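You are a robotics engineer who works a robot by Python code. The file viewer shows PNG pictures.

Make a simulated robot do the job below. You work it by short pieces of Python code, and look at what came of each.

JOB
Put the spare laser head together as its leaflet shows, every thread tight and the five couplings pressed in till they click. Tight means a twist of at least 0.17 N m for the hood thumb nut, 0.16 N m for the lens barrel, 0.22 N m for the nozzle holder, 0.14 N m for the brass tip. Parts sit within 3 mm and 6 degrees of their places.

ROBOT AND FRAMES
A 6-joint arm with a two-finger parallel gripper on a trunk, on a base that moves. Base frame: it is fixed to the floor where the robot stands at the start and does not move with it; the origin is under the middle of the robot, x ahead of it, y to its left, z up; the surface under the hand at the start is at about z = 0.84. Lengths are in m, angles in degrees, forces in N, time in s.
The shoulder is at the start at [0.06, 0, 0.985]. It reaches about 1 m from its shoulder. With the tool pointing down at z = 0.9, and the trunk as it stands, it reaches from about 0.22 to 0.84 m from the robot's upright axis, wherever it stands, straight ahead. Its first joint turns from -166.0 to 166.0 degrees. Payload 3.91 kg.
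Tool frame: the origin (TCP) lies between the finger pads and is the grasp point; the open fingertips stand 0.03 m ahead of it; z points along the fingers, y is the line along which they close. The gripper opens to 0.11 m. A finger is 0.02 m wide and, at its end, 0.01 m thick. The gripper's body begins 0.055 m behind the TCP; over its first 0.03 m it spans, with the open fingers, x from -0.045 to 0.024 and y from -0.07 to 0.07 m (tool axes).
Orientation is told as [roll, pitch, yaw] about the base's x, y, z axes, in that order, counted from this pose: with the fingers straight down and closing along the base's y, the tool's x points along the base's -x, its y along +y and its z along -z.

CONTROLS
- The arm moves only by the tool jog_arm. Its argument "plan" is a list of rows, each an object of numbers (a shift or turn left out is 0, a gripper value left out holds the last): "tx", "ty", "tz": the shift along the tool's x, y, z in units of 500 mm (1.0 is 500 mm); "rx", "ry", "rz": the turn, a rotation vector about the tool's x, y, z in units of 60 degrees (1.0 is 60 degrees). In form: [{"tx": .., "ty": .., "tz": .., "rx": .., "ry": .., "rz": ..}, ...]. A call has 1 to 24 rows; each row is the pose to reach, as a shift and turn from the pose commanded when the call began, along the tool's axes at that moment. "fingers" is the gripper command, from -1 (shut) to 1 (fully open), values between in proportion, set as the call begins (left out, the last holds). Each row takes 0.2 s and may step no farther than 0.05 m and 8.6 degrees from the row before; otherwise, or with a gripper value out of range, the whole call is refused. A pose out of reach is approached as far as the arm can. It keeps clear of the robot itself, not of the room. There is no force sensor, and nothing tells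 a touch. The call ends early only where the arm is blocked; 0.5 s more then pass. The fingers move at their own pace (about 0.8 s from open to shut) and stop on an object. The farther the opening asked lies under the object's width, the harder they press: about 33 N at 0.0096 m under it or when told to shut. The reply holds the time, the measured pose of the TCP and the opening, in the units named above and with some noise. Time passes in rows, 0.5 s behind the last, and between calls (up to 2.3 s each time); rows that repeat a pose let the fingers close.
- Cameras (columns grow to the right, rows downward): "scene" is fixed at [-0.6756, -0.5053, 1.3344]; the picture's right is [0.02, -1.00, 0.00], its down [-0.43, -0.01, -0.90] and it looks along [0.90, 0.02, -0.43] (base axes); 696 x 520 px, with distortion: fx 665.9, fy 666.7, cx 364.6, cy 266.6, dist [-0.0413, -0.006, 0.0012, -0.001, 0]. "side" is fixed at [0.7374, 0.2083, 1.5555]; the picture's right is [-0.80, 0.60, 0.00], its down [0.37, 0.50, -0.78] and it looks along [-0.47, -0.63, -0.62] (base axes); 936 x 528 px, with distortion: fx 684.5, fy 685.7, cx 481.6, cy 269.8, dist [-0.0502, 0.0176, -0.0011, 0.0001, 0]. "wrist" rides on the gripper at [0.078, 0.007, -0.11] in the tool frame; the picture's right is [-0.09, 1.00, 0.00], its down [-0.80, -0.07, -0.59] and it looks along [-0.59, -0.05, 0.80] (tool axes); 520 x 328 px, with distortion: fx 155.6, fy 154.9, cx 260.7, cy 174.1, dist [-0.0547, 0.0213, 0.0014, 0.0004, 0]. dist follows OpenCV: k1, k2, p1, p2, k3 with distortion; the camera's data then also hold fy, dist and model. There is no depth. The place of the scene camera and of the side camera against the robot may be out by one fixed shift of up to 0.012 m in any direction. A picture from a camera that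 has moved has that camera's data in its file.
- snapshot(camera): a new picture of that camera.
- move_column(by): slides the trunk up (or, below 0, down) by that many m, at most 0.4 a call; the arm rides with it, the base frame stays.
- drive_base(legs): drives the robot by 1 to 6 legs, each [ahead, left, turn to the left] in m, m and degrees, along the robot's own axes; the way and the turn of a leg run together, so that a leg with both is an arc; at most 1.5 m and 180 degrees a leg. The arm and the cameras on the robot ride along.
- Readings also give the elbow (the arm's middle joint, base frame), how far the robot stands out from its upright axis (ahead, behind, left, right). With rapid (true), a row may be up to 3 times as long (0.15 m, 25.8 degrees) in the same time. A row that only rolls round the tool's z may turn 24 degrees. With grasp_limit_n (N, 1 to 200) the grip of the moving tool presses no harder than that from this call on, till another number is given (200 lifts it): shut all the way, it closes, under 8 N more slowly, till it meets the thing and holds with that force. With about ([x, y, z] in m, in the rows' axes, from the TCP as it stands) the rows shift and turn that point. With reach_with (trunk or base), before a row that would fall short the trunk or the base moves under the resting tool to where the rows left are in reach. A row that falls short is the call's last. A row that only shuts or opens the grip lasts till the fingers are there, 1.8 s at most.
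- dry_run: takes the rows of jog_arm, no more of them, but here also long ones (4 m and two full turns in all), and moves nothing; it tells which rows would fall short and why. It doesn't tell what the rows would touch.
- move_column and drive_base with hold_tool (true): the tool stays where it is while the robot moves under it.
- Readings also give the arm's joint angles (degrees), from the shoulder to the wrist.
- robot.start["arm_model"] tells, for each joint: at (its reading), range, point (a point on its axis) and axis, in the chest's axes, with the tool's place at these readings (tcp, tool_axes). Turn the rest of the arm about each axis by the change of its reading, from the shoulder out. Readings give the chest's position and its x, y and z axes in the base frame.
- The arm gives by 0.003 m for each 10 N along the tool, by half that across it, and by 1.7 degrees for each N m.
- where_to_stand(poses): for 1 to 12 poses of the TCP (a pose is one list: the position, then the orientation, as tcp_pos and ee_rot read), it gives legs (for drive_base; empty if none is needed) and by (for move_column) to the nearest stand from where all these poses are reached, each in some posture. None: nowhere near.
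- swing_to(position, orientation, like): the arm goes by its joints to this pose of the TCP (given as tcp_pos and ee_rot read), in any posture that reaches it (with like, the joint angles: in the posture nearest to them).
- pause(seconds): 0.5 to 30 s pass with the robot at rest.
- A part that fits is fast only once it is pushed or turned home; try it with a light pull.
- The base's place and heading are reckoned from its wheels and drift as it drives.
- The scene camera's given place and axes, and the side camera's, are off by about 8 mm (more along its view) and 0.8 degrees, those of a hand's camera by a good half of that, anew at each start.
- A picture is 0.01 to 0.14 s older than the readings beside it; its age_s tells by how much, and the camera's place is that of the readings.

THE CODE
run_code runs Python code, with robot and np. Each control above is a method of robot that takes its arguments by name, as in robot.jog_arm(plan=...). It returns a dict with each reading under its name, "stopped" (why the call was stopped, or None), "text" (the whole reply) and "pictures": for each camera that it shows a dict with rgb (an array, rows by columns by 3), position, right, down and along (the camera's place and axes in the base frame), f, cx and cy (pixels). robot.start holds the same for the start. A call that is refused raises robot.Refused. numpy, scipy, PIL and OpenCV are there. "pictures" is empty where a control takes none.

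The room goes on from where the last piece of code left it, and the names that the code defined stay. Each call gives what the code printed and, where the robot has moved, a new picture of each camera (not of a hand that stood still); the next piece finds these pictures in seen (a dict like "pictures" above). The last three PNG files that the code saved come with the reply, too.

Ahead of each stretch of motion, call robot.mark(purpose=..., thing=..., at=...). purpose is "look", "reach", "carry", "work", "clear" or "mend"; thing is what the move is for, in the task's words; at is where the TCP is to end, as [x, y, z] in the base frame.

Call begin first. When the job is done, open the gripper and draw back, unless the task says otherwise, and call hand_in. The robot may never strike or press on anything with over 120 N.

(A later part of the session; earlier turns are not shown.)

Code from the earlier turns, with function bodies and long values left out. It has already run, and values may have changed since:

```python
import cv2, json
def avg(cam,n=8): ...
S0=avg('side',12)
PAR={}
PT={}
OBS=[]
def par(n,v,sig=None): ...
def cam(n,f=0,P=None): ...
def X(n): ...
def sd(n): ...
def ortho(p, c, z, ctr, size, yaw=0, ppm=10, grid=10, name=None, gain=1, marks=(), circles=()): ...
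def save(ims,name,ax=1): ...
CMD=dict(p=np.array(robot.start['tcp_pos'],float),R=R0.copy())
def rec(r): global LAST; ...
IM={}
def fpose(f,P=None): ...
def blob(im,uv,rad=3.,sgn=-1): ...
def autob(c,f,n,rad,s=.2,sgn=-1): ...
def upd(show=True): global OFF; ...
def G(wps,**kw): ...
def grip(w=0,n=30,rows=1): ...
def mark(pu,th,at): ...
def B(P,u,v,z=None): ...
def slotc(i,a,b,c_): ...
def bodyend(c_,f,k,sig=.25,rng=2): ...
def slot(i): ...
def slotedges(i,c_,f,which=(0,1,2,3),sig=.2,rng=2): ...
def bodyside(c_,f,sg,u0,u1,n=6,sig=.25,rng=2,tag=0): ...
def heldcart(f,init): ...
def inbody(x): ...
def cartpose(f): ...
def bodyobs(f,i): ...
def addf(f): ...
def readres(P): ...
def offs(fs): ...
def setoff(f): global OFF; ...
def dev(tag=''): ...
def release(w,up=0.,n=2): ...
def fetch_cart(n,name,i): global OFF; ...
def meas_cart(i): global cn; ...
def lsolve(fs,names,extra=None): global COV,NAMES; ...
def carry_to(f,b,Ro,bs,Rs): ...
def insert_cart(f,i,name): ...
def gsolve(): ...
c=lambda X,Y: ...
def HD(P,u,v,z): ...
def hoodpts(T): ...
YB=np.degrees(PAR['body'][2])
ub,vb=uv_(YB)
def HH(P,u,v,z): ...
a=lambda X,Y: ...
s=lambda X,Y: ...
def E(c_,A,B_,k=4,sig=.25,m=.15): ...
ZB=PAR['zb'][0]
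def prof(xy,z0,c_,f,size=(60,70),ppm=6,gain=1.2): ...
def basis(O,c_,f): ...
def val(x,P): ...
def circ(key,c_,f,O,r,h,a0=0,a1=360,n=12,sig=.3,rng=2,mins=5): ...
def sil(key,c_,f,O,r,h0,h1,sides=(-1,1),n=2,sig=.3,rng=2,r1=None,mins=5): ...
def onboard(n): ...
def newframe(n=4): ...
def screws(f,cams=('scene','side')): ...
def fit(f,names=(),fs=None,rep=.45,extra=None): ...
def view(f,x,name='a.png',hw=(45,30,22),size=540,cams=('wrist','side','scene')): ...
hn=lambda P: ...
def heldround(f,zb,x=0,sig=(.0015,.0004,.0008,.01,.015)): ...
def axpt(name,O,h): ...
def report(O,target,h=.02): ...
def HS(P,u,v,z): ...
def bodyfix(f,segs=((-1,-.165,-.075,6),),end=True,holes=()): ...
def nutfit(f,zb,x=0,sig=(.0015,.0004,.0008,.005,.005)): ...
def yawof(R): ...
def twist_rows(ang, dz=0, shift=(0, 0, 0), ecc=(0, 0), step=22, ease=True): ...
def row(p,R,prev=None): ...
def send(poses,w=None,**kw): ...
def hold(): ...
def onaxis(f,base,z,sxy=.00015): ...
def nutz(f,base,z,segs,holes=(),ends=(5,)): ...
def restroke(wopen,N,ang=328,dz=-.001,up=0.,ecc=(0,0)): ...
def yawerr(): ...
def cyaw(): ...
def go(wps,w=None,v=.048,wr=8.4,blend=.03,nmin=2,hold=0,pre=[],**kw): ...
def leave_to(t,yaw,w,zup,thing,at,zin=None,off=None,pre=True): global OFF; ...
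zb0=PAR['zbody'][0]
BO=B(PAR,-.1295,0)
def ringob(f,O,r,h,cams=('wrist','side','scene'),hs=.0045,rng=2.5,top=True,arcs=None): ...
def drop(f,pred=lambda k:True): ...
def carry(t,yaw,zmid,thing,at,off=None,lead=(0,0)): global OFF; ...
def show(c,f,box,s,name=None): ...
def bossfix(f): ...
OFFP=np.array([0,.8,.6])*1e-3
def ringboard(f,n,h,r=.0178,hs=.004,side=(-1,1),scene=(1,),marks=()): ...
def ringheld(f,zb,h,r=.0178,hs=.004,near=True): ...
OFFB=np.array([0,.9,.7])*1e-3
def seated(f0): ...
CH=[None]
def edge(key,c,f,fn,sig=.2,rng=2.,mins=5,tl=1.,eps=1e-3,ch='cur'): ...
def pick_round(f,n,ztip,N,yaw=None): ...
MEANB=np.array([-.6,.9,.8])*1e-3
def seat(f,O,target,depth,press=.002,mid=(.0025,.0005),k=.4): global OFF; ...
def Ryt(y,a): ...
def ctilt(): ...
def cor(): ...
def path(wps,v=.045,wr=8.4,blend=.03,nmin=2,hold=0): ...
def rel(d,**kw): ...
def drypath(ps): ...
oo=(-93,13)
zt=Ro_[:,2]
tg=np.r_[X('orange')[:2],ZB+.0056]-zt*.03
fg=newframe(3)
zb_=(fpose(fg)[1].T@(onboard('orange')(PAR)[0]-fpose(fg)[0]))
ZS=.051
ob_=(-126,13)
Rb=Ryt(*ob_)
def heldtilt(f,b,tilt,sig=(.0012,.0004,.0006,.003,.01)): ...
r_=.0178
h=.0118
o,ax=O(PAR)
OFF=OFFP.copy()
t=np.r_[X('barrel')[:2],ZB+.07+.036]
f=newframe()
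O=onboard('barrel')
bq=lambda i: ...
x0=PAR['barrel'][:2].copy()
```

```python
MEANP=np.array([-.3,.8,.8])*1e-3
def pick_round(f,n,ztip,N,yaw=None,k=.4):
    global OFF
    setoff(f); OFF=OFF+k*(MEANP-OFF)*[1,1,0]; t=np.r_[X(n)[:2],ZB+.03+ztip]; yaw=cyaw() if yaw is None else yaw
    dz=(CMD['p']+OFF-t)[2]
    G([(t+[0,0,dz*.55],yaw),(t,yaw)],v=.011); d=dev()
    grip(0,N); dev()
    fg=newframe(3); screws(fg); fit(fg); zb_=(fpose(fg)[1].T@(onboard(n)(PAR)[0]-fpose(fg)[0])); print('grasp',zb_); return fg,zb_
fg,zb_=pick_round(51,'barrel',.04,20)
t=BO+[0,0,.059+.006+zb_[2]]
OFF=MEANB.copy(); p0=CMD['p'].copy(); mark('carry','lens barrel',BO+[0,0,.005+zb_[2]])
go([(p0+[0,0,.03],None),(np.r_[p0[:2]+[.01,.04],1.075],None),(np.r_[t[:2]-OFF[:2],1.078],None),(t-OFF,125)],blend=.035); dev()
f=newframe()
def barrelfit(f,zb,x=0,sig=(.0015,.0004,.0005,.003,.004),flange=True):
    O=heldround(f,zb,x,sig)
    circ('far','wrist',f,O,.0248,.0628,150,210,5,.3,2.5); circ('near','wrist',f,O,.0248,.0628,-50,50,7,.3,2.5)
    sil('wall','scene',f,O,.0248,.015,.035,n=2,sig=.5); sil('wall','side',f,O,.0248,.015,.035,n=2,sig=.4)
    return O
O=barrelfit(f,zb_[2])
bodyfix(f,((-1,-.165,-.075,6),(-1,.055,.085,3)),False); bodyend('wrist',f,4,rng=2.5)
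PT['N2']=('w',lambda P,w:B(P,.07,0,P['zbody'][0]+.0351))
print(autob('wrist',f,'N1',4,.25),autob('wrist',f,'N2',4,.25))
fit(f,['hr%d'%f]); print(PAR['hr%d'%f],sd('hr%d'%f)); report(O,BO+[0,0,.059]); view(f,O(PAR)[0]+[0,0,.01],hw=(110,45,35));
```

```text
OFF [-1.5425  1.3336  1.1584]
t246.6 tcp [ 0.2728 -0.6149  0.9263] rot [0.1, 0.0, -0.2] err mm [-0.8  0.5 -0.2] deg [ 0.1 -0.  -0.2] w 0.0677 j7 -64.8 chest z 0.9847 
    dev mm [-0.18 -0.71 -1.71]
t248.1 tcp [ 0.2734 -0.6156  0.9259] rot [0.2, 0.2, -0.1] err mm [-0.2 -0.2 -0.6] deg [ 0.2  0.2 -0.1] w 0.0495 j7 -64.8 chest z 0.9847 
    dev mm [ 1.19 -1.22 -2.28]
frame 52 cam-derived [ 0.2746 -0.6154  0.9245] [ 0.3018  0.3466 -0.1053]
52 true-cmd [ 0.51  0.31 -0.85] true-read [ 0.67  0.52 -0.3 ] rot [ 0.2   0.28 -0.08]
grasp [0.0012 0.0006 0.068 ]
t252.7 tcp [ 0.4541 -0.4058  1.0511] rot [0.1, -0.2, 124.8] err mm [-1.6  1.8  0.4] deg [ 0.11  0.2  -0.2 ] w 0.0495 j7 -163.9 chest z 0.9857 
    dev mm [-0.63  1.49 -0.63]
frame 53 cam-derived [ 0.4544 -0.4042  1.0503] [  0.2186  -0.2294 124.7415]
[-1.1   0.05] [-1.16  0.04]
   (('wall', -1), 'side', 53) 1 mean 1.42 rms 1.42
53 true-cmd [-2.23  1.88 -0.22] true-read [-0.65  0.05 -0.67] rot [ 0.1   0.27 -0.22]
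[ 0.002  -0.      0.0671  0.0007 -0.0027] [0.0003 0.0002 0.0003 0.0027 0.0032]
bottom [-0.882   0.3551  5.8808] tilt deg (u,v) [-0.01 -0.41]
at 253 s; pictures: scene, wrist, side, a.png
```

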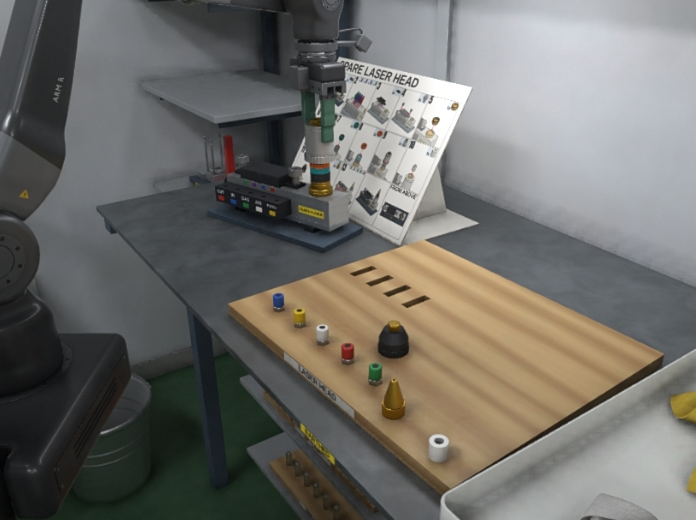

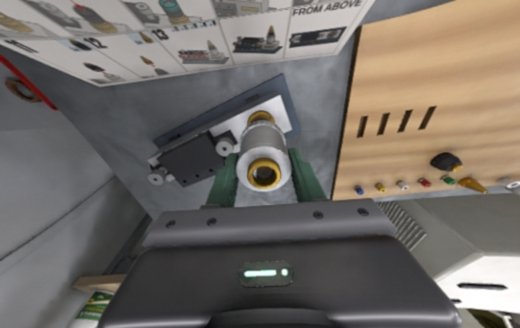

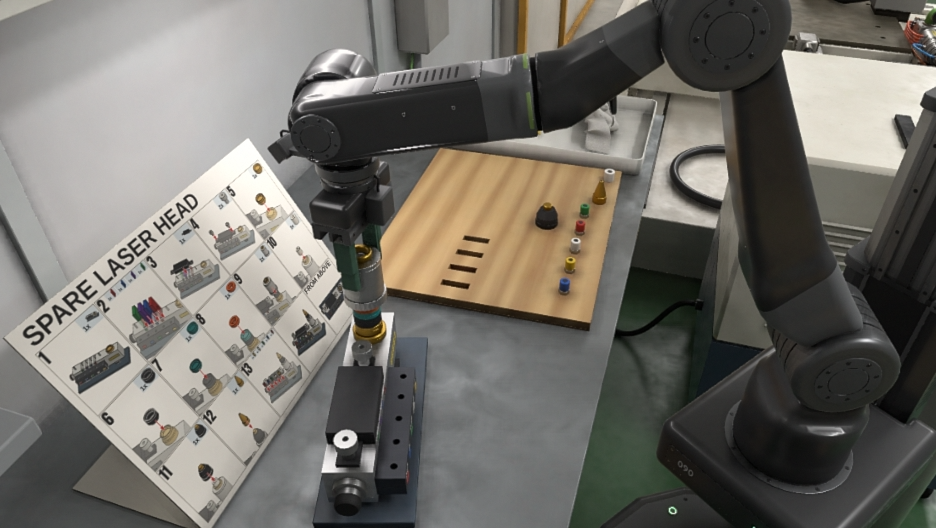

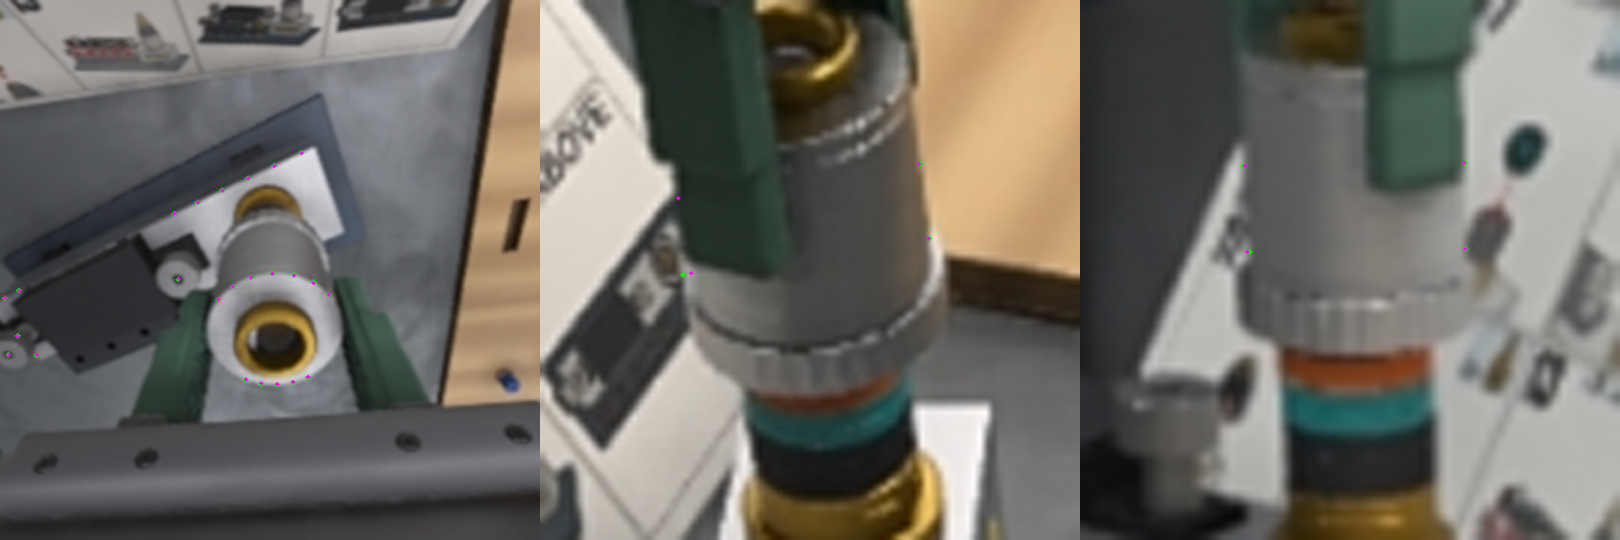

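```python
setoff(53); o,ax=O(PAR); d=.4*(MEANB-OFF)*[1,1,0]; OFF=OFF+d
c0=CMD['p']+(BO+[0,0,.015]-o)-d
go([(np.r_[c0[:2],CMD['p'][2]-.006],125),(c0,125)],v=.012); dev()
f=newframe(); O=barrelfit(f,PAR['hr53'][2],PAR['hr53'][0],(.0003,.0003,.0003,.002,.002)); drop(f,lambda k:k[:2]==(('wall',-1),'side'))
bodyfix(f,((-1,-.165,-.075,6),(-1,.055,.085,3)),True)
print(autob('wrist',f,'N1',4.5,.25),autob('wrist',f,'N2',4.5,.25))
fit(f,['hr%d'%f]); print(PAR['hr%d'%f],sd('hr%d'%f)); report(O,BO+[0,0,.012]); view(f,O(PAR)[0]+[0,0,.01],hw=(110,45,35));
```

```text
OFF [-2.2253  1.879  -0.2229]
t254.6 tcp [ 0.4552 -0.4055  1.0007] rot [0.1, -0.2, 124.8] err mm [-0.6  1.2 -0.1] deg [ 0.11  0.2  -0.2 ] w 0.0495 j7 -163.8 chest z 0.9857 
    dev mm [ 0.93 -0.47 -0.1 ]
frame 54 cam-derived [ 0.4548 -0.4054  0.9999] [  0.18    -0.2566 124.6291]
[-0.31  0.25] [ 0.23 -0.14]
   (('wall', -1), 'scene', 54) 2 mean 0.92 rms 0.93
   (('wall', 1), 'scene', 54) 2 mean 0.55 rms 0.56
   (('wall', 1), 'side', 54) 2 mean -0.51 rms 0.51
54 true-cmd [-1.27  0.59  0.1 ] true-read [-0.64 -0.64  0.17] rot [ 0.15  0.22 -0.31]
[ 0.0019 -0.      0.0672  0.0001 -0.002 ] [0.0002 0.0002 0.0002 0.0019 0.0018]
bottom [-0.429  -0.6893  3.256 ] tilt deg (u,v) [-0.04 -0.37]
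at 255 s; pictures: scene, wrist, side, a.png
```

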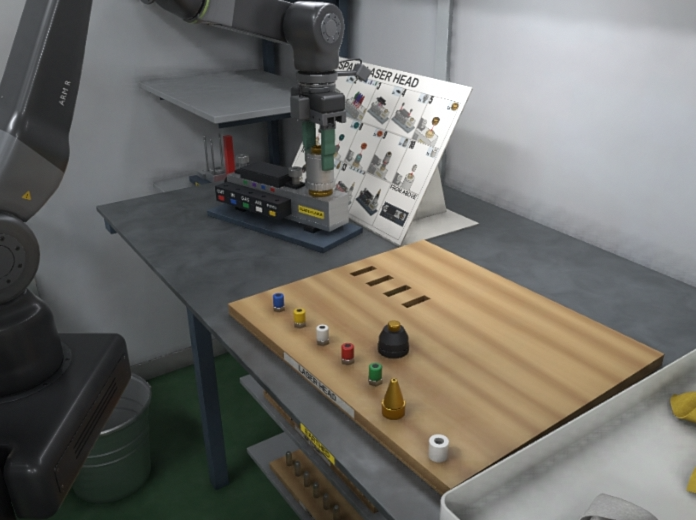

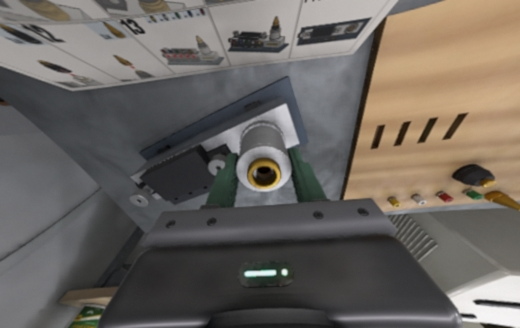

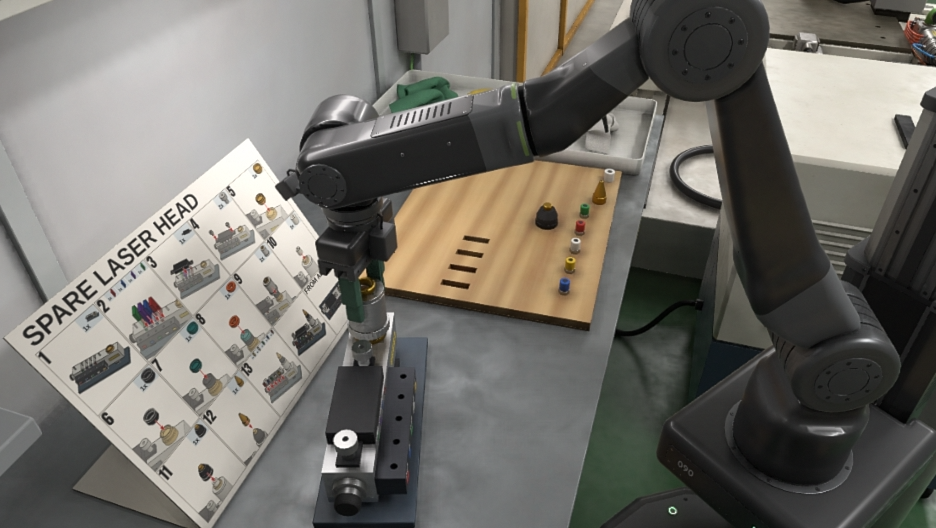

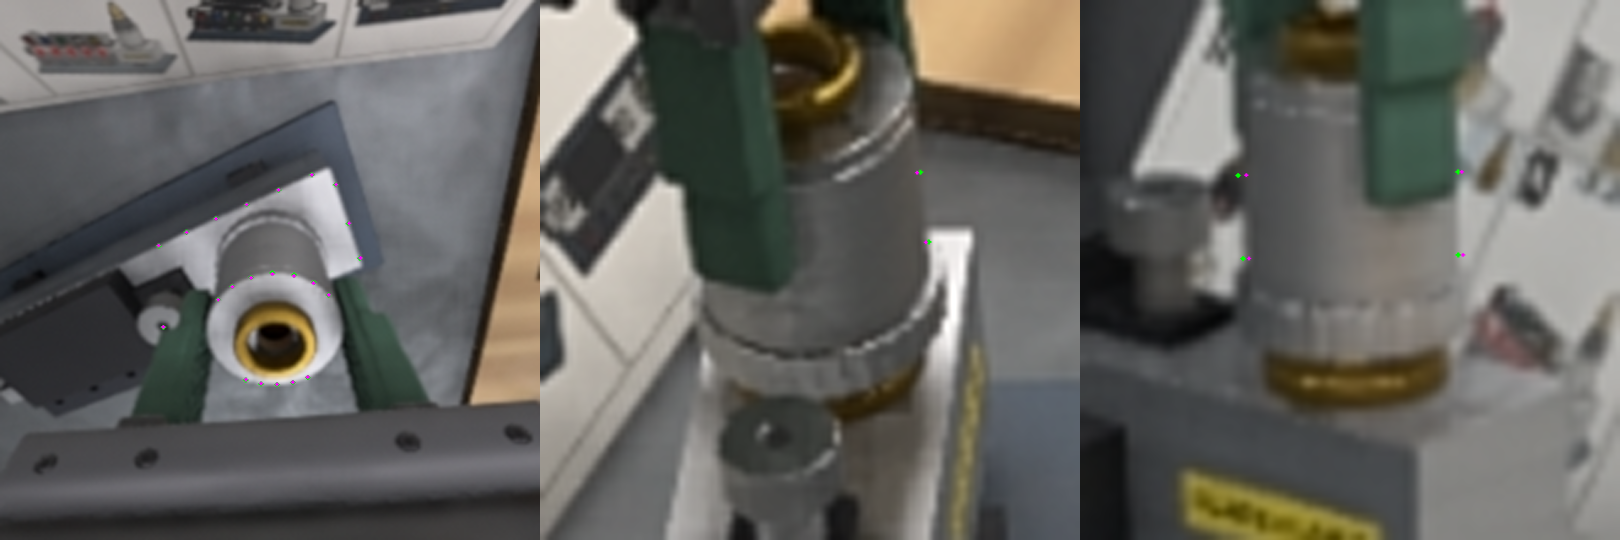

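```python
setoff(54)
c0=CMD['p']+ub*.0001+vb*.0004-[0,0,.00326]; Rc=CMD['R']
send([(c0+[0,0,z],Rc) for z in(.001,-.0015,-.004,-.006)]); dev()
def barz(f,segs=((-1,-.165,-.075,6),(-1,.055,.085,3)),z=.006,marks=(('N2',4.5),),holes=()):
    O=onaxis(f,BO,z,.0003)
    circ('far','wrist',f,O,.0248,.0628,150,210,5,.3,2.5); circ('near','wrist',f,O,.0248,.0628,-50,50,7,.3,2.5)
    bodyfix(f,segs,True,holes)
    for m,rad in marks: autob('wrist',f,m,rad,.25)
    fit(f,['hr%d'%f]); print('barrel bottom over body top, mm',PAR['hr%d'%f]*1e3,sd('hr%d'%f)*1e3,'in tool',fpose(f)[1].T@(O(PAR)[0]-fpose(f)[0]))
    view(f,BO+[0,0,.02],hw=(110,45,35))
f=newframe(); barz(f,z=.007)
```

```text
OFF [-1.2739  0.5947  0.1024]
t255.7 tcp [ 0.4544 -0.4061  0.993 ] rot [0.1, -0.4, 124.7] err mm [-1.2  0.3  1.5] deg [ 0.27  0.31 -0.3 ] w 0.0496 j7 -163.8 chest z 0.9856 
    dev mm [0.47 0.95 0.55]
frame 55 cam-derived [ 0.4548 -0.4032  0.9911] [  0.3092  -0.2973 124.6956]
55 true-cmd [-1.45  0.49  1.24] true-read [-0.28  0.17 -0.25] rot [ 0.16  0.34 -0.29]
barrel bottom over body top, mm [-0.0057 -0.5001  6.7966] [0.1981 0.2204 0.4308] in tool [ 0.002  -0.0003  0.0675]
at 256 s; pictures: scene, wrist, side, a.png
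```

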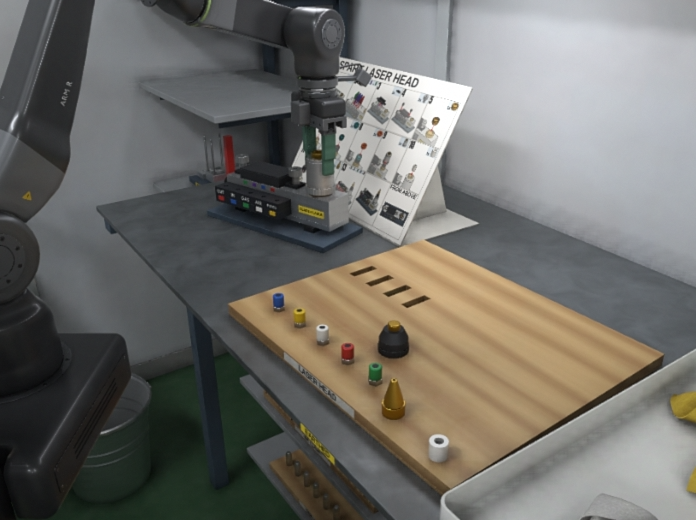

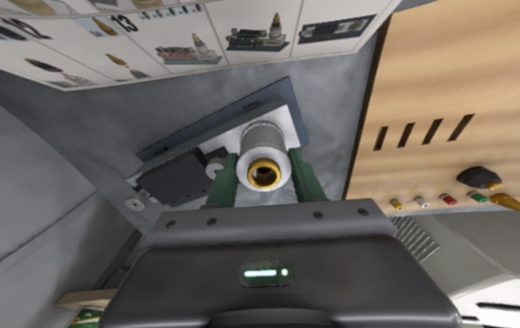

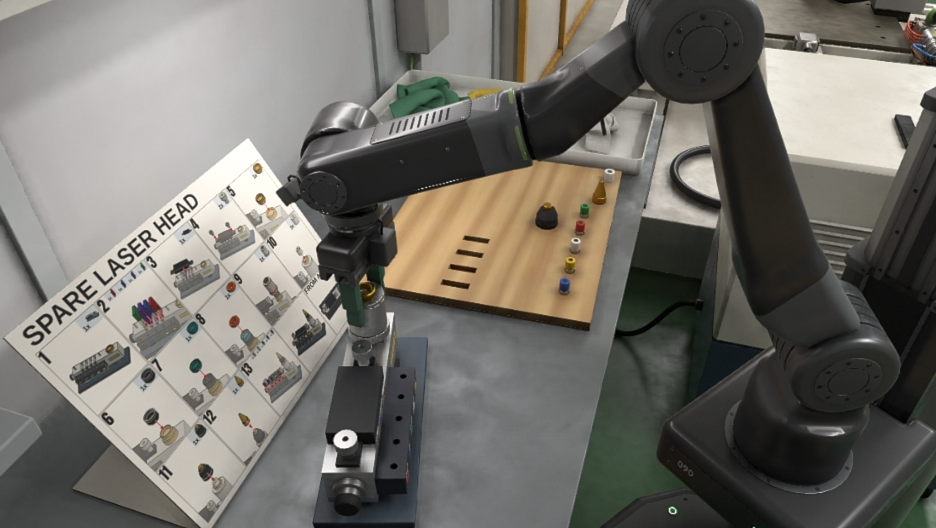

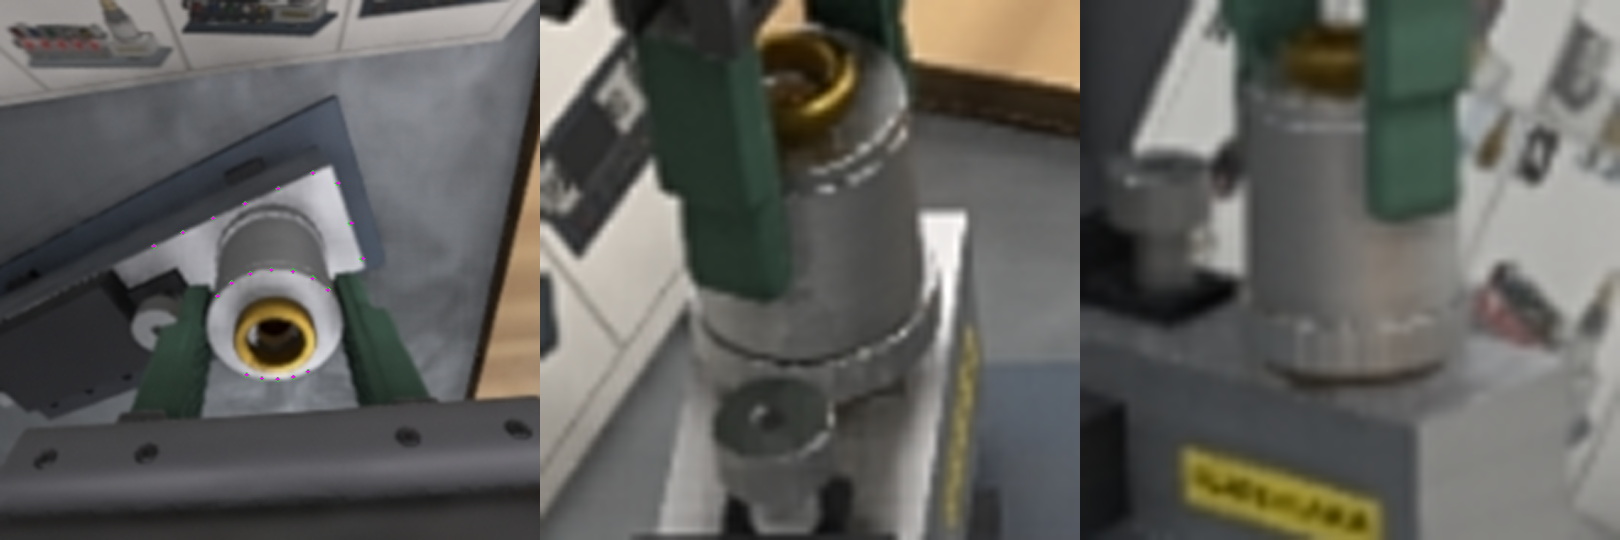

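```python
mark('work','lens barrel',BO+[0,0,.068])
send(twist_rows(328,-.0025,ecc=(.0019,0),step=22)); dev(); yawerr()
f=newframe(); barz(f,z=.005,marks=(('N2',5),))
```

```text
t259.4 tcp [ 0.4533 -0.4065  0.992 ] rot [0.1, 0.0, 156.7] err mm [-1.6  0.7  3. ] deg [-0.09  0.04 -0.3 ] w 0.0492 j7 164.1 chest z 0.9857 
    dev mm [0.25 1.15 2.59]
   yaw lag -0.27 -0.30 joints [39.2, 38.9, 0.0, 68.2, -0.1, 72.7, 164.1]
frame 56 cam-derived [ 0.4539 -0.4043  0.9912] [  0.1948   0.0916 156.6832]
   (('bend', 5), 'wrist', 56) 3 mean -0.51 rms 0.78
56 true-cmd [-1.46  0.57  2.77] true-read [ 0.14 -0.16 -0.22] rot [-0.16 -0.01 -0.27]
barrel bottom over body top, mm [ 0.1956 -0.5042  6.0086] [0.2184 0.2021 0.4023] in tool [ 0.0018 -0.0004  0.0673]
at 259 s; pictures: scene, wrist, side, a.png
```

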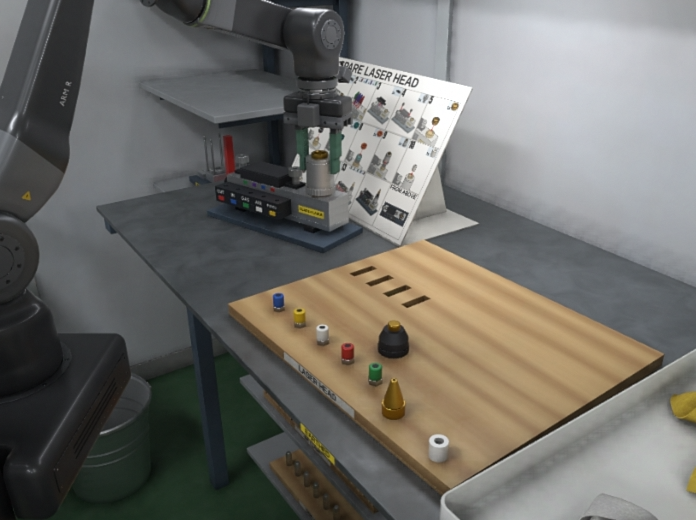

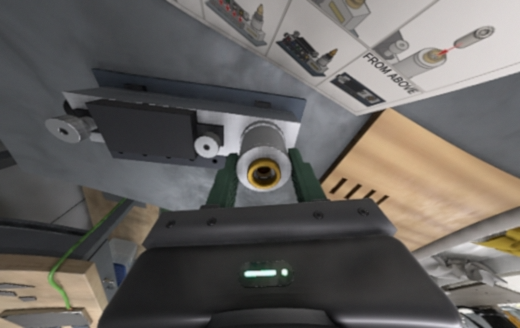

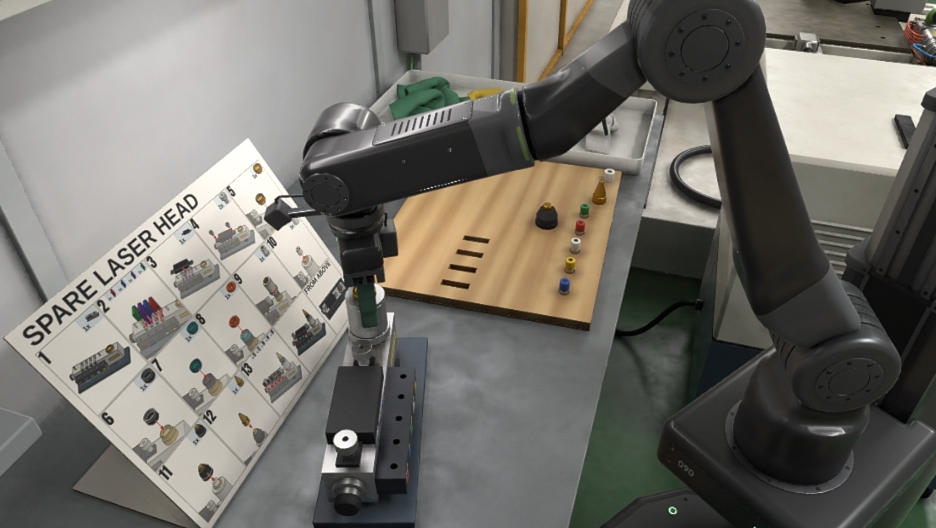

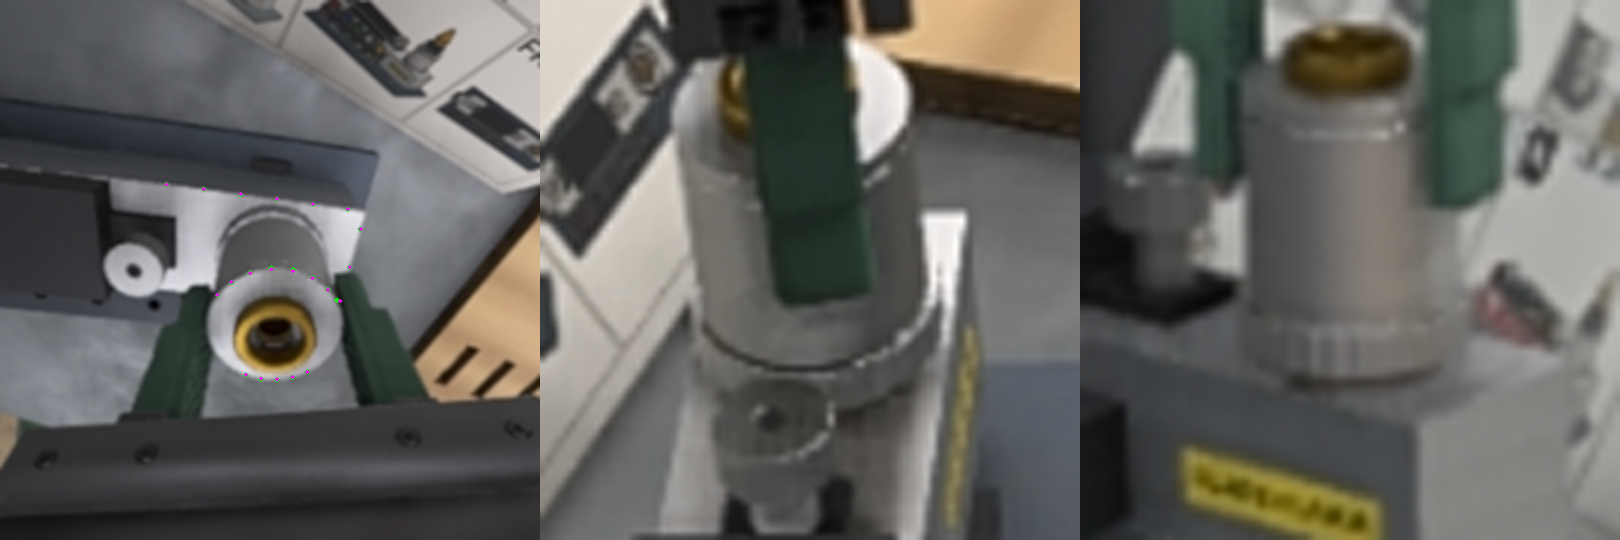

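```python
def vshift(a,b,box,rng=2.5):
    # downward shift (px) of picture b against a in box
    x0,y0,x1,y1=box; A=a['rgb'].astype(np.float32); B_=b['rgb'].astype(np.float32); Y,X_=np.mgrid[y0:y1,x0:x1].astype(np.float32)
    pa=A[y0:y1,x0:x1]; pa=pa-pa.mean((0,1)); ss=np.arange(-rng,rng+.01,.02); sc_=[]
    from scipy.ndimage import shift as sh
    sub=B_[y0-8:y1+8,x0:x1]
    for s in ss:
        pb=sh(sub,(-s,0,0),order=3,mode='nearest')[8:-8]; pb=pb-pb.mean((0,1)); sc_.append((pa*pb).sum()/np.sqrt((pa**2).sum()*(pb**2).sum()))
    i=int(np.argmax(sc_)); return ss[i],sc_[i]
uc=cam('scene').proj(BO+[0,0,.006+.068]); box=(int(uc[0])-6,int(uc[1])-8,int(uc[0])+7,int(uc[1])+8)
ppm=(cam('scene').proj(BO+[0,0,.070])-cam('scene').proj(BO+[0,0,.071]))[1]; print(box,ppm)
prev=IM[56]['scene']; shiftv=CMD['R'][:,0]*.0019; tot=0
for i in range(7):
    send(hold()+twist_rows(-328,.0022 if i==0 else 0,shift=shiftv if i==0 else (0,0,0),step=23.5),.062)
    send(hold()+twist_rows(328,-.0009,step=23),0,grasp_limit_n=20); lag=yawerr()
    cur=avg('scene',4); s,q=vshift(prev,cur,box); prev=cur; tot+=s/ppm; print('   >>> advance mm %.2f (q %.3f) total %.2f'%(s/ppm,q,tot))
    if s/ppm<.7 or lag>.35: break
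f=newframe(); barz(f,z=.006-tot/1e3,marks=(('N2',5),('N1',5)))
```

```text
(313, 144, 326, 160) 0.5496678262096566
t263.2 tcp [ 0.4557 -0.4064  0.9921] rot [0.2, -0.2, 125.1] err mm [-1.   1.6  0.9] deg [0.05 0.28 0.1 ] w 0.0621 j7 -164.1 chest z 0.9857 
t267.6 tcp [ 0.4546 -0.4068  0.9927] rot [0.1, -0.2, 156.7] err mm [-2.1  1.2  2.4] deg [-0.01  0.22 -0.3 ] w 0.0496 j7 164.2 chest z 0.9857 
   yaw lag -0.23 -0.30 joints [39.1, 39.1, 0.0, 67.9, -0.1, 73.1, 164.2]
   >>> advance mm 0.95 (q 0.982) total 0.95
t271.6 tcp [ 0.4559 -0.4079  0.9916] rot [-0.3, -0.2, 125.2] err mm [-0.8  0.1  1.3] deg [ 0.34 -0.13  0.2 ] w 0.0625 j7 -164.5 chest z 0.9857 
t276.3 tcp [ 0.4556 -0.4069  0.989 ] rot [0.1, 0.0, 156.8] err mm [-1.1  1.1 -0.4] deg [-0.09  0.04 -0.2 ] w 0.0495 j7 164.1 chest z 0.9857 
   yaw lag -0.23 -0.20 joints [39.1, 39.2, 0.0, 68.0, -0.1, 72.7, 164.1]
   >>> advance mm 0.73 (q 0.986) total 1.67
t280.2 tcp [ 0.4555 -0.4073  0.9892] rot [0.2, -0.1, 125.1] err mm [-1.2  0.7 -0.2] deg [-0.03  0.22  0.1 ] w 0.0622 j7 -164.3 chest z 0.9857 
t285.1 tcp [ 0.4549 -0.4068  0.989 ] rot [0.0, 0.0, 157.9] err mm [-1.8  1.2  0.5] deg [0.  0.  0.9] w 0.0491 j7 162.8 chest z 0.9857 
   yaw lag 1.08 0.90 joints [39.2, 39.2, 0.0, 68.1, 0.1, 72.6, 162.8]
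   >>> advance mm 0.33 (q 0.996) total 2.00
frame 57 cam-derived [ 0.4552 -0.4058  0.9883] [  0.0168   0.131  158.0313]
   (('bend', 5), 'wrist', 57) 2 mean -0.47 rms 0.62
57 true-cmd [-1.38  0.47  0.53] true-read [ 0.37 -0.7   0.04] rot [-0.   -0.09  1.01]
barrel bottom over body top, mm [ 0.0383 -0.293   3.8136] [0.2176 0.2009 0.3968] in tool [-0.0004 -0.0003  0.0668]
at 285 s; pictures: scene, wrist, side, a.png
```

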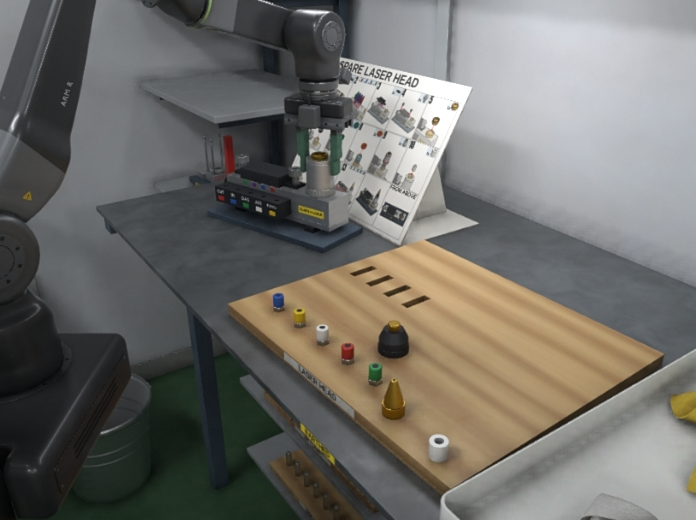

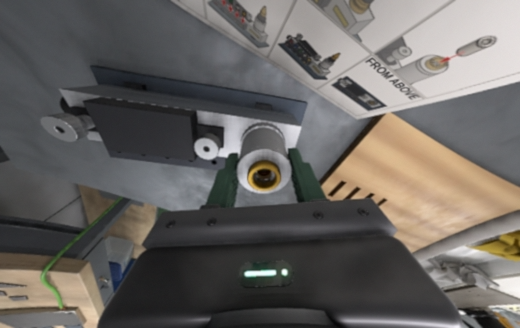

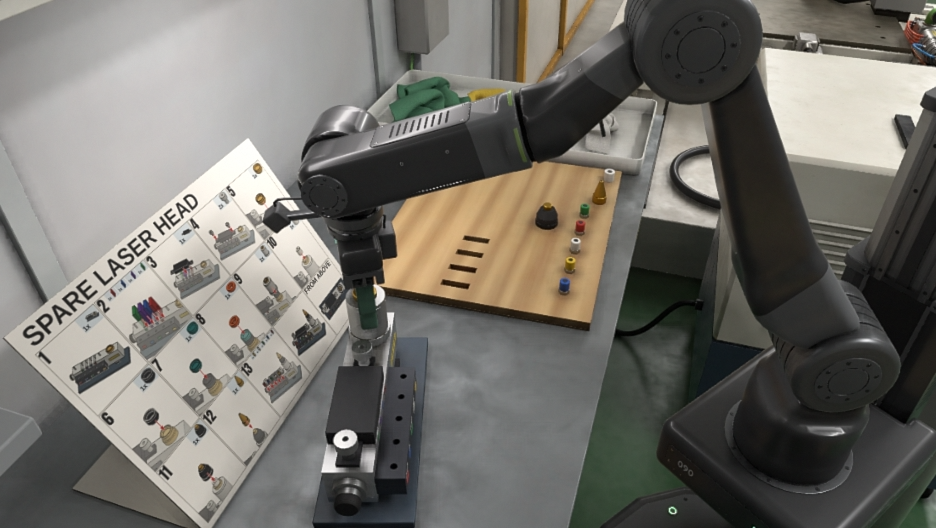

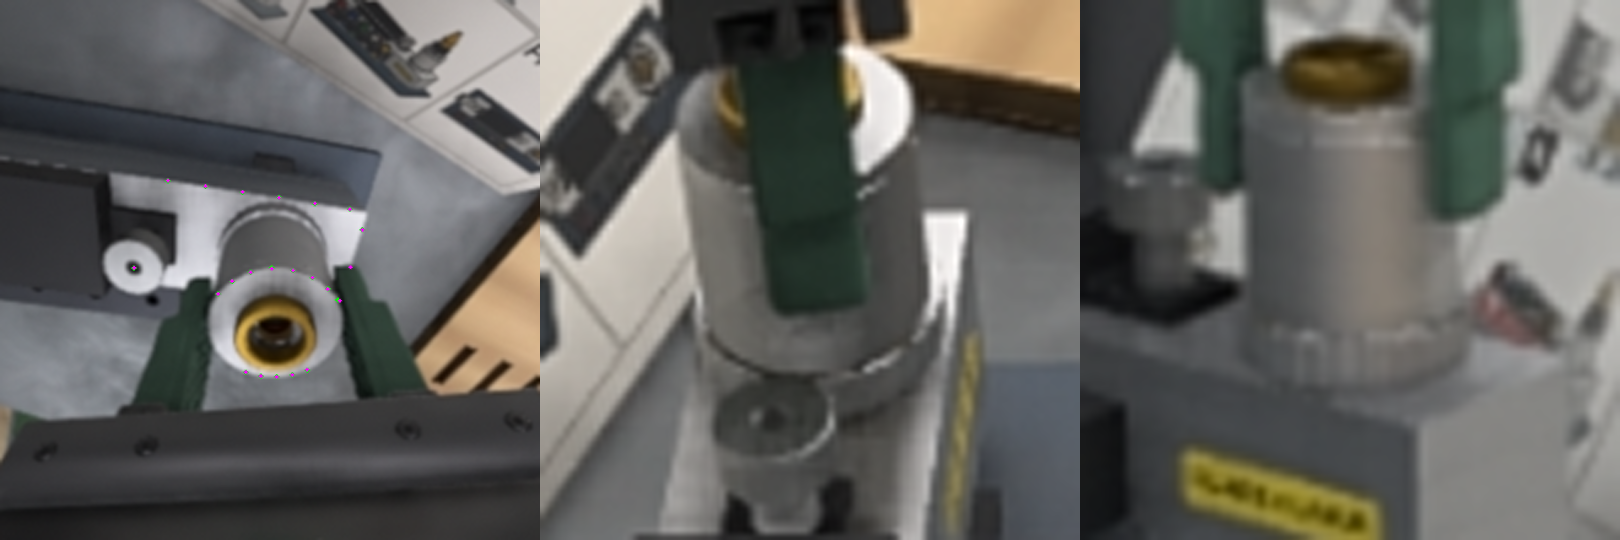

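```python
t=np.r_[X('ceramic')[:2],ZB+.02+.038]
leave_to(t,-126,.062,1.055,'white ceramic insulator',t-[0,0,.018],zin=.99,off=MEANP.copy())
f=newframe(); screws(f)
O=onboard('ceramic'); par('cer',[.01,.02,.0045],.001); cq=lambda i:(lambda P:P['cer'][i]); x0=PAR['ceramic'][:2].copy()
circ('top','wrist',f,O,cq(0),cq(1),100,260,7,.3,2.5); circ('topn','wrist',f,O,cq(0),cq(1),-50,50,5,.4,2.5); sil('wall','scene',f,O,cq(0),.004,.012,sides=(1,)); sil('wall','side',f,O,cq(0),.004,.016)
print(autob('wrist',f,'cgreen',7,.4),autob('wrist',f,'cred',6,.4))
fit(f,['cer','ceramic'],extra=lambda P:np.r_[(P['ceramic'][:2]-x0)/.0005,(P['ceramic'][2]-ZB-P['cer'][1])/.001]); print(PAR['cer'],PAR['ceramic']); view(f,X('ceramic'),hw=(40,25,30))
for n in('h_y','h_w','h_g','h_b','h_r'): print(n,blob(IM[f]['side']['rgb'],cam('side').proj(X(n)),4.5)-blob(S0['rgb'],cam('side').proj(X(n)),4.5))
save([prof(BO,zb0+.04,c_,f,(70,110),7) for c_ in('side','scene')],'b.png')
```

```text
t290.4 tcp [-0.1587 -0.5687  0.9128] rot [0.2, -0.1, -125.9] err mm [ 1.8  0.9 -2. ] deg [-0.2 -0.1  0.1] w 0.0617 j7 20.9 chest z 0.9854 
    dev mm [ 1.6   0.29 -3.31]
frame 58 cam-derived [-0.1601 -0.5688  0.9115] [   0.2325   -0.0482 -125.8792]
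Traceback (most recent call last):
  File "code74", line 7, in <module>
    print(autob('wrist',f,'cgreen',7,.4),autob('wrist',f,'cred',6,.4))
                                         ~~~~~^^^^^^^^^^^^^^^^^^^^^^^
  File "code12", line 78, in autob
    u0=cam(c,f).proj(PW(n,f)); u=blob(IM[f][c]['rgb'],u0,rad,sgn); OBS[:]=[o for o in OBS if o[:3]!=(c,f,n)]; ob(c,f,n,u,s); return np.round(u-u0,2)
                                 ~~~~^^^^^^^^^^^^^^^^^^^^^^^^^^^^
  File "code12", line 67, in blob
    x0,y0=np.round(uv).astype(int); k=int(rad+3); Y,X_=np.mgrid[y0-k:y0+k+1,x0-k:x0+k+1]; v=g[Y,X_]; d=np.hypot(X_-uv[0],Y-uv[1])
                                                                                            ~^^^^^^
IndexError: index -1145 is out of bounds for axis 0 with size 328
at 290 s; pictures: scene, wrist, side
```

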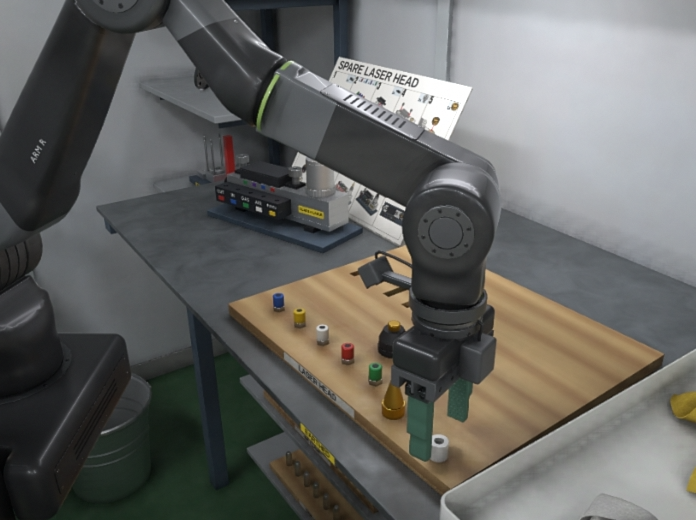

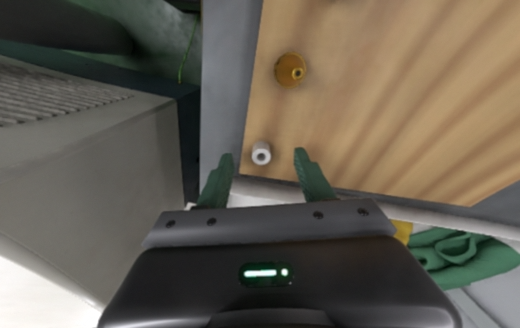

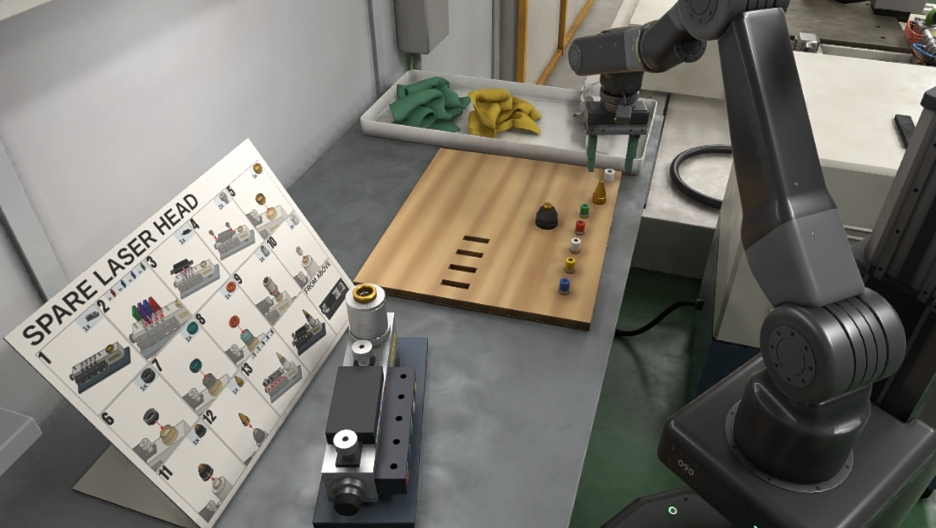

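```python
OBS[:]=[o for o in OBS if not(o[1]==58 and o[2] in('cgreen','cred'))]
print(autob('wrist',f,'tip',4,.5))
fit(f,['cer','ceramic'],extra=lambda P:np.r_[(P['ceramic'][:2]-x0)/.0005,(P['ceramic'][2]-ZB-P['cer'][1])/.001]); print(PAR['cer'],PAR['ceramic']); view(f,X('ceramic'),hw=(40,25,30))
for n in('h_y','h_w','h_g','h_b','h_r'): print(n,blob(IM[f]['side']['rgb'],cam('side').proj(X(n)),4.5)-blob(S0['rgb'],cam('side').proj(X(n)),4.5))
zc=.0038+.07
save([prof(BO,zb0+.05,'side',f,(70,90),7)[:630],ortho(IM[f]['side'],cam('side'),zb0+zc,BO,(63,63),YB,10,circles=[(0,0,10.5),(0,0,14.5)]),ortho(IM[57]['wrist'],cam('wrist',57),zb0+zc,BO,(63,63),YB,10,circles=[(0,0,10.5),(0,0,14.5)])],'b.png')
```

```text
[-2.67  0.96]
   (('wall', 1), 'side', 58) 2 mean 0.64 rms 0.73
  out scene bs-2 [ 1.046  -1.0544]
58 true-cmd [ 2.12  0.41 -2.42] true-read [ 0.3  -0.45 -0.41] rot [-0.17 -0.12  0.11]
[0.01   0.0195 0.0045] [-0.1606 -0.5685  0.8771]
h_y [ 0.1581 -0.0274]
h_w [0.1009 0.0418]
h_g [0.0746 0.0284]
h_b [-0.0243  0.018 ]
h_r [-0.1377  0.0382]
at 290 s; pictures: a.png, b.png
```

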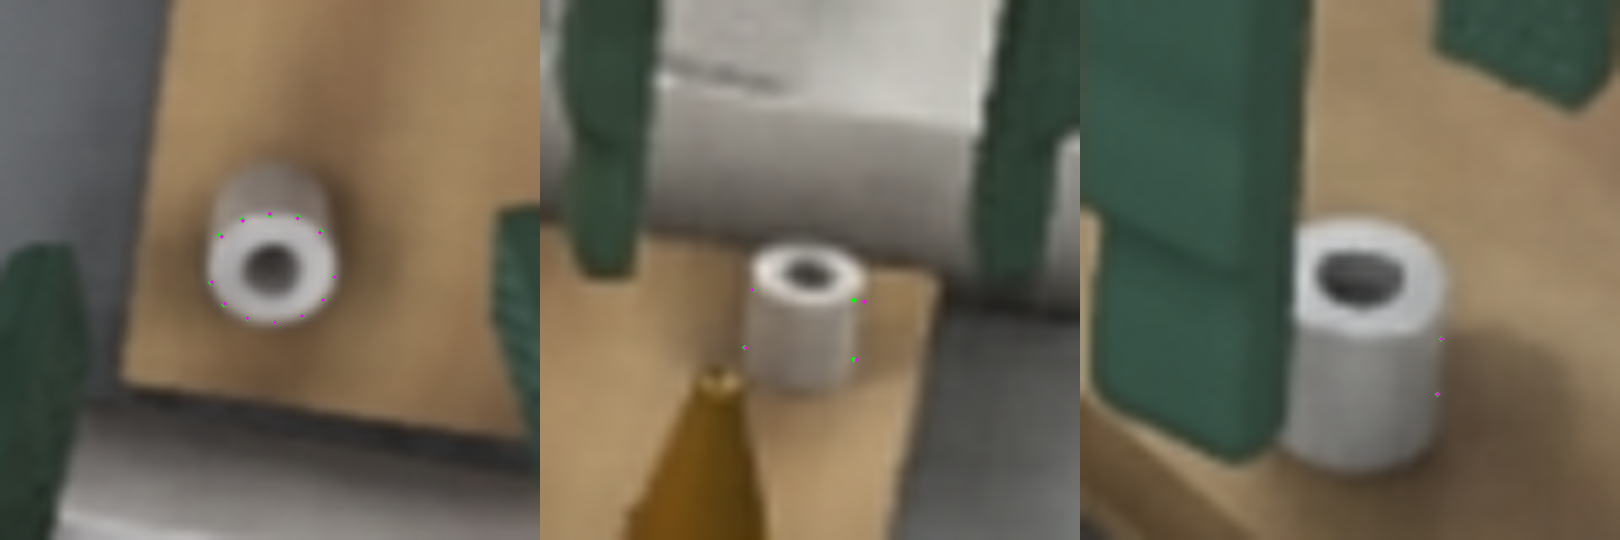

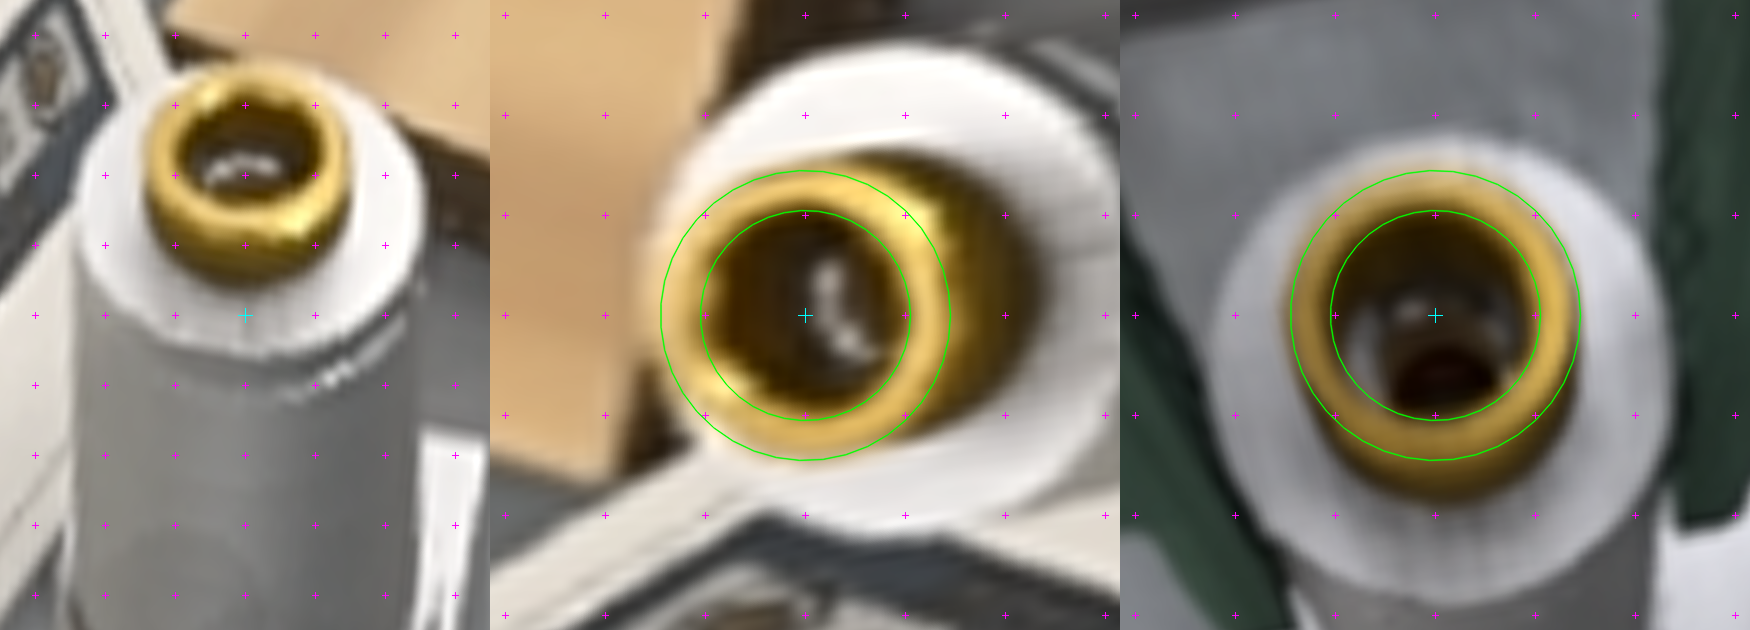

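```python
print(PAR['ceramic'], X('ceramic'), fpose(58)[0], OFFB, OFFP)
view(58,np.r_[X('ceramic')[:2],ZB+.015],hw=(60,40,30))
```

```text
[-0.1606 -0.5685  0.8771] [-0.1606 -0.5685  0.8771] [-0.1584 -0.5692  0.9124] [0.     0.0009 0.0007] [0.     0.0008 0.0006]
at 290 s; pictures: a.png
```

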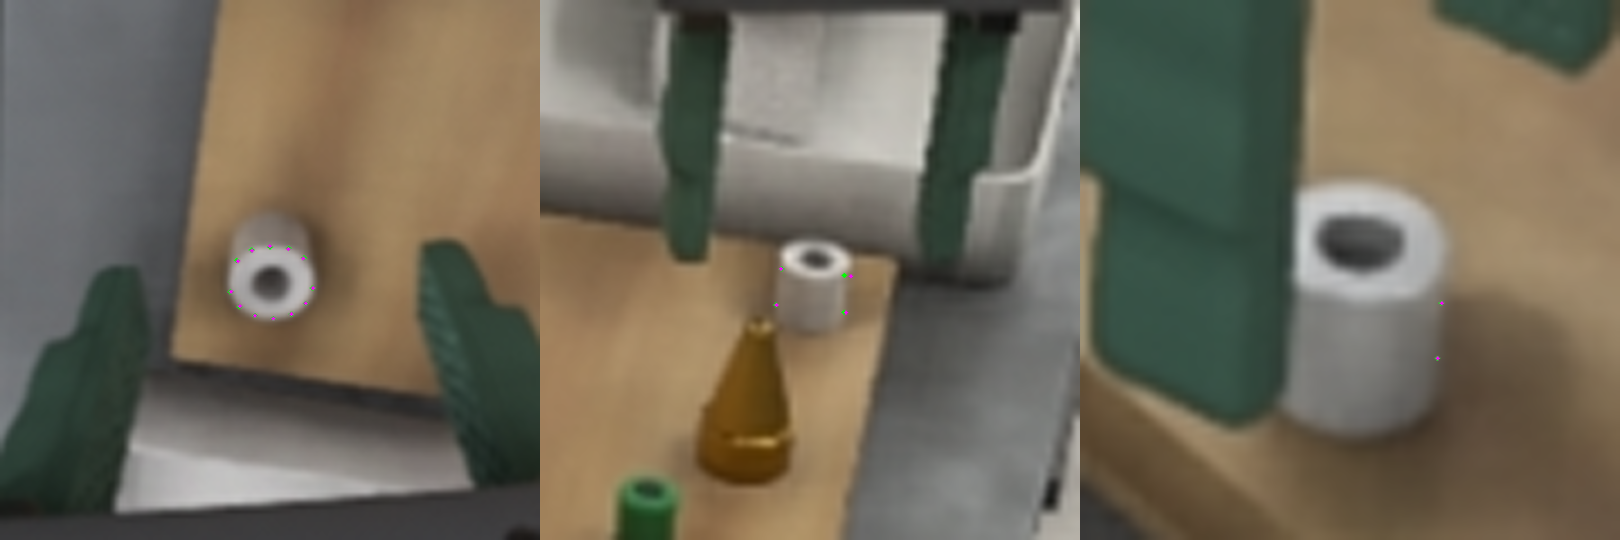

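```python
mark('reach','ceramic',np.r_[X('ceramic')[:2],ZB+.04])
fg,zb_=pick_round(58,'ceramic',.010,15)
view(fg,np.r_[X('ceramic')[:2],ZB+.015],hw=(60,40,30))
print(LAST['gripper_width'])
```

```text
OFF [ 2.1248  0.4113 -2.4226]
t291.2 tcp [-0.1615 -0.5687  0.8994] rot [0.2, 0.0, -125.9] err mm [ 0.3  0.4 -0.6] deg [-0.12 -0.16  0.1 ] w 0.0617 j7 20.7 chest z 0.9854 
    dev mm [-0.53 -0.01  1.4 ]
t293.9 tcp [-0.1614 -0.569   0.8994] rot [0.2, 0.3, -125.9] err mm [ 0.4  0.1 -0.6] deg [ 0.13 -0.34  0.1 ] w 0.019 j7 20.7 chest z 0.9854 
    dev mm [-0.15 -0.7   1.07]
frame 59 cam-derived [-0.1605 -0.5699  0.8977] [   0.2025    0.2749 -125.8833]
59 true-cmd [ 1.01 -0.59 -0.93] true-read [ 0.65 -0.65 -0.3 ] rot [ 0.15 -0.29  0.12]
grasp [ 0.0008 -0.0007  0.0415]
0.019
at 294 s; pictures: scene, wrist, side, a.png
```

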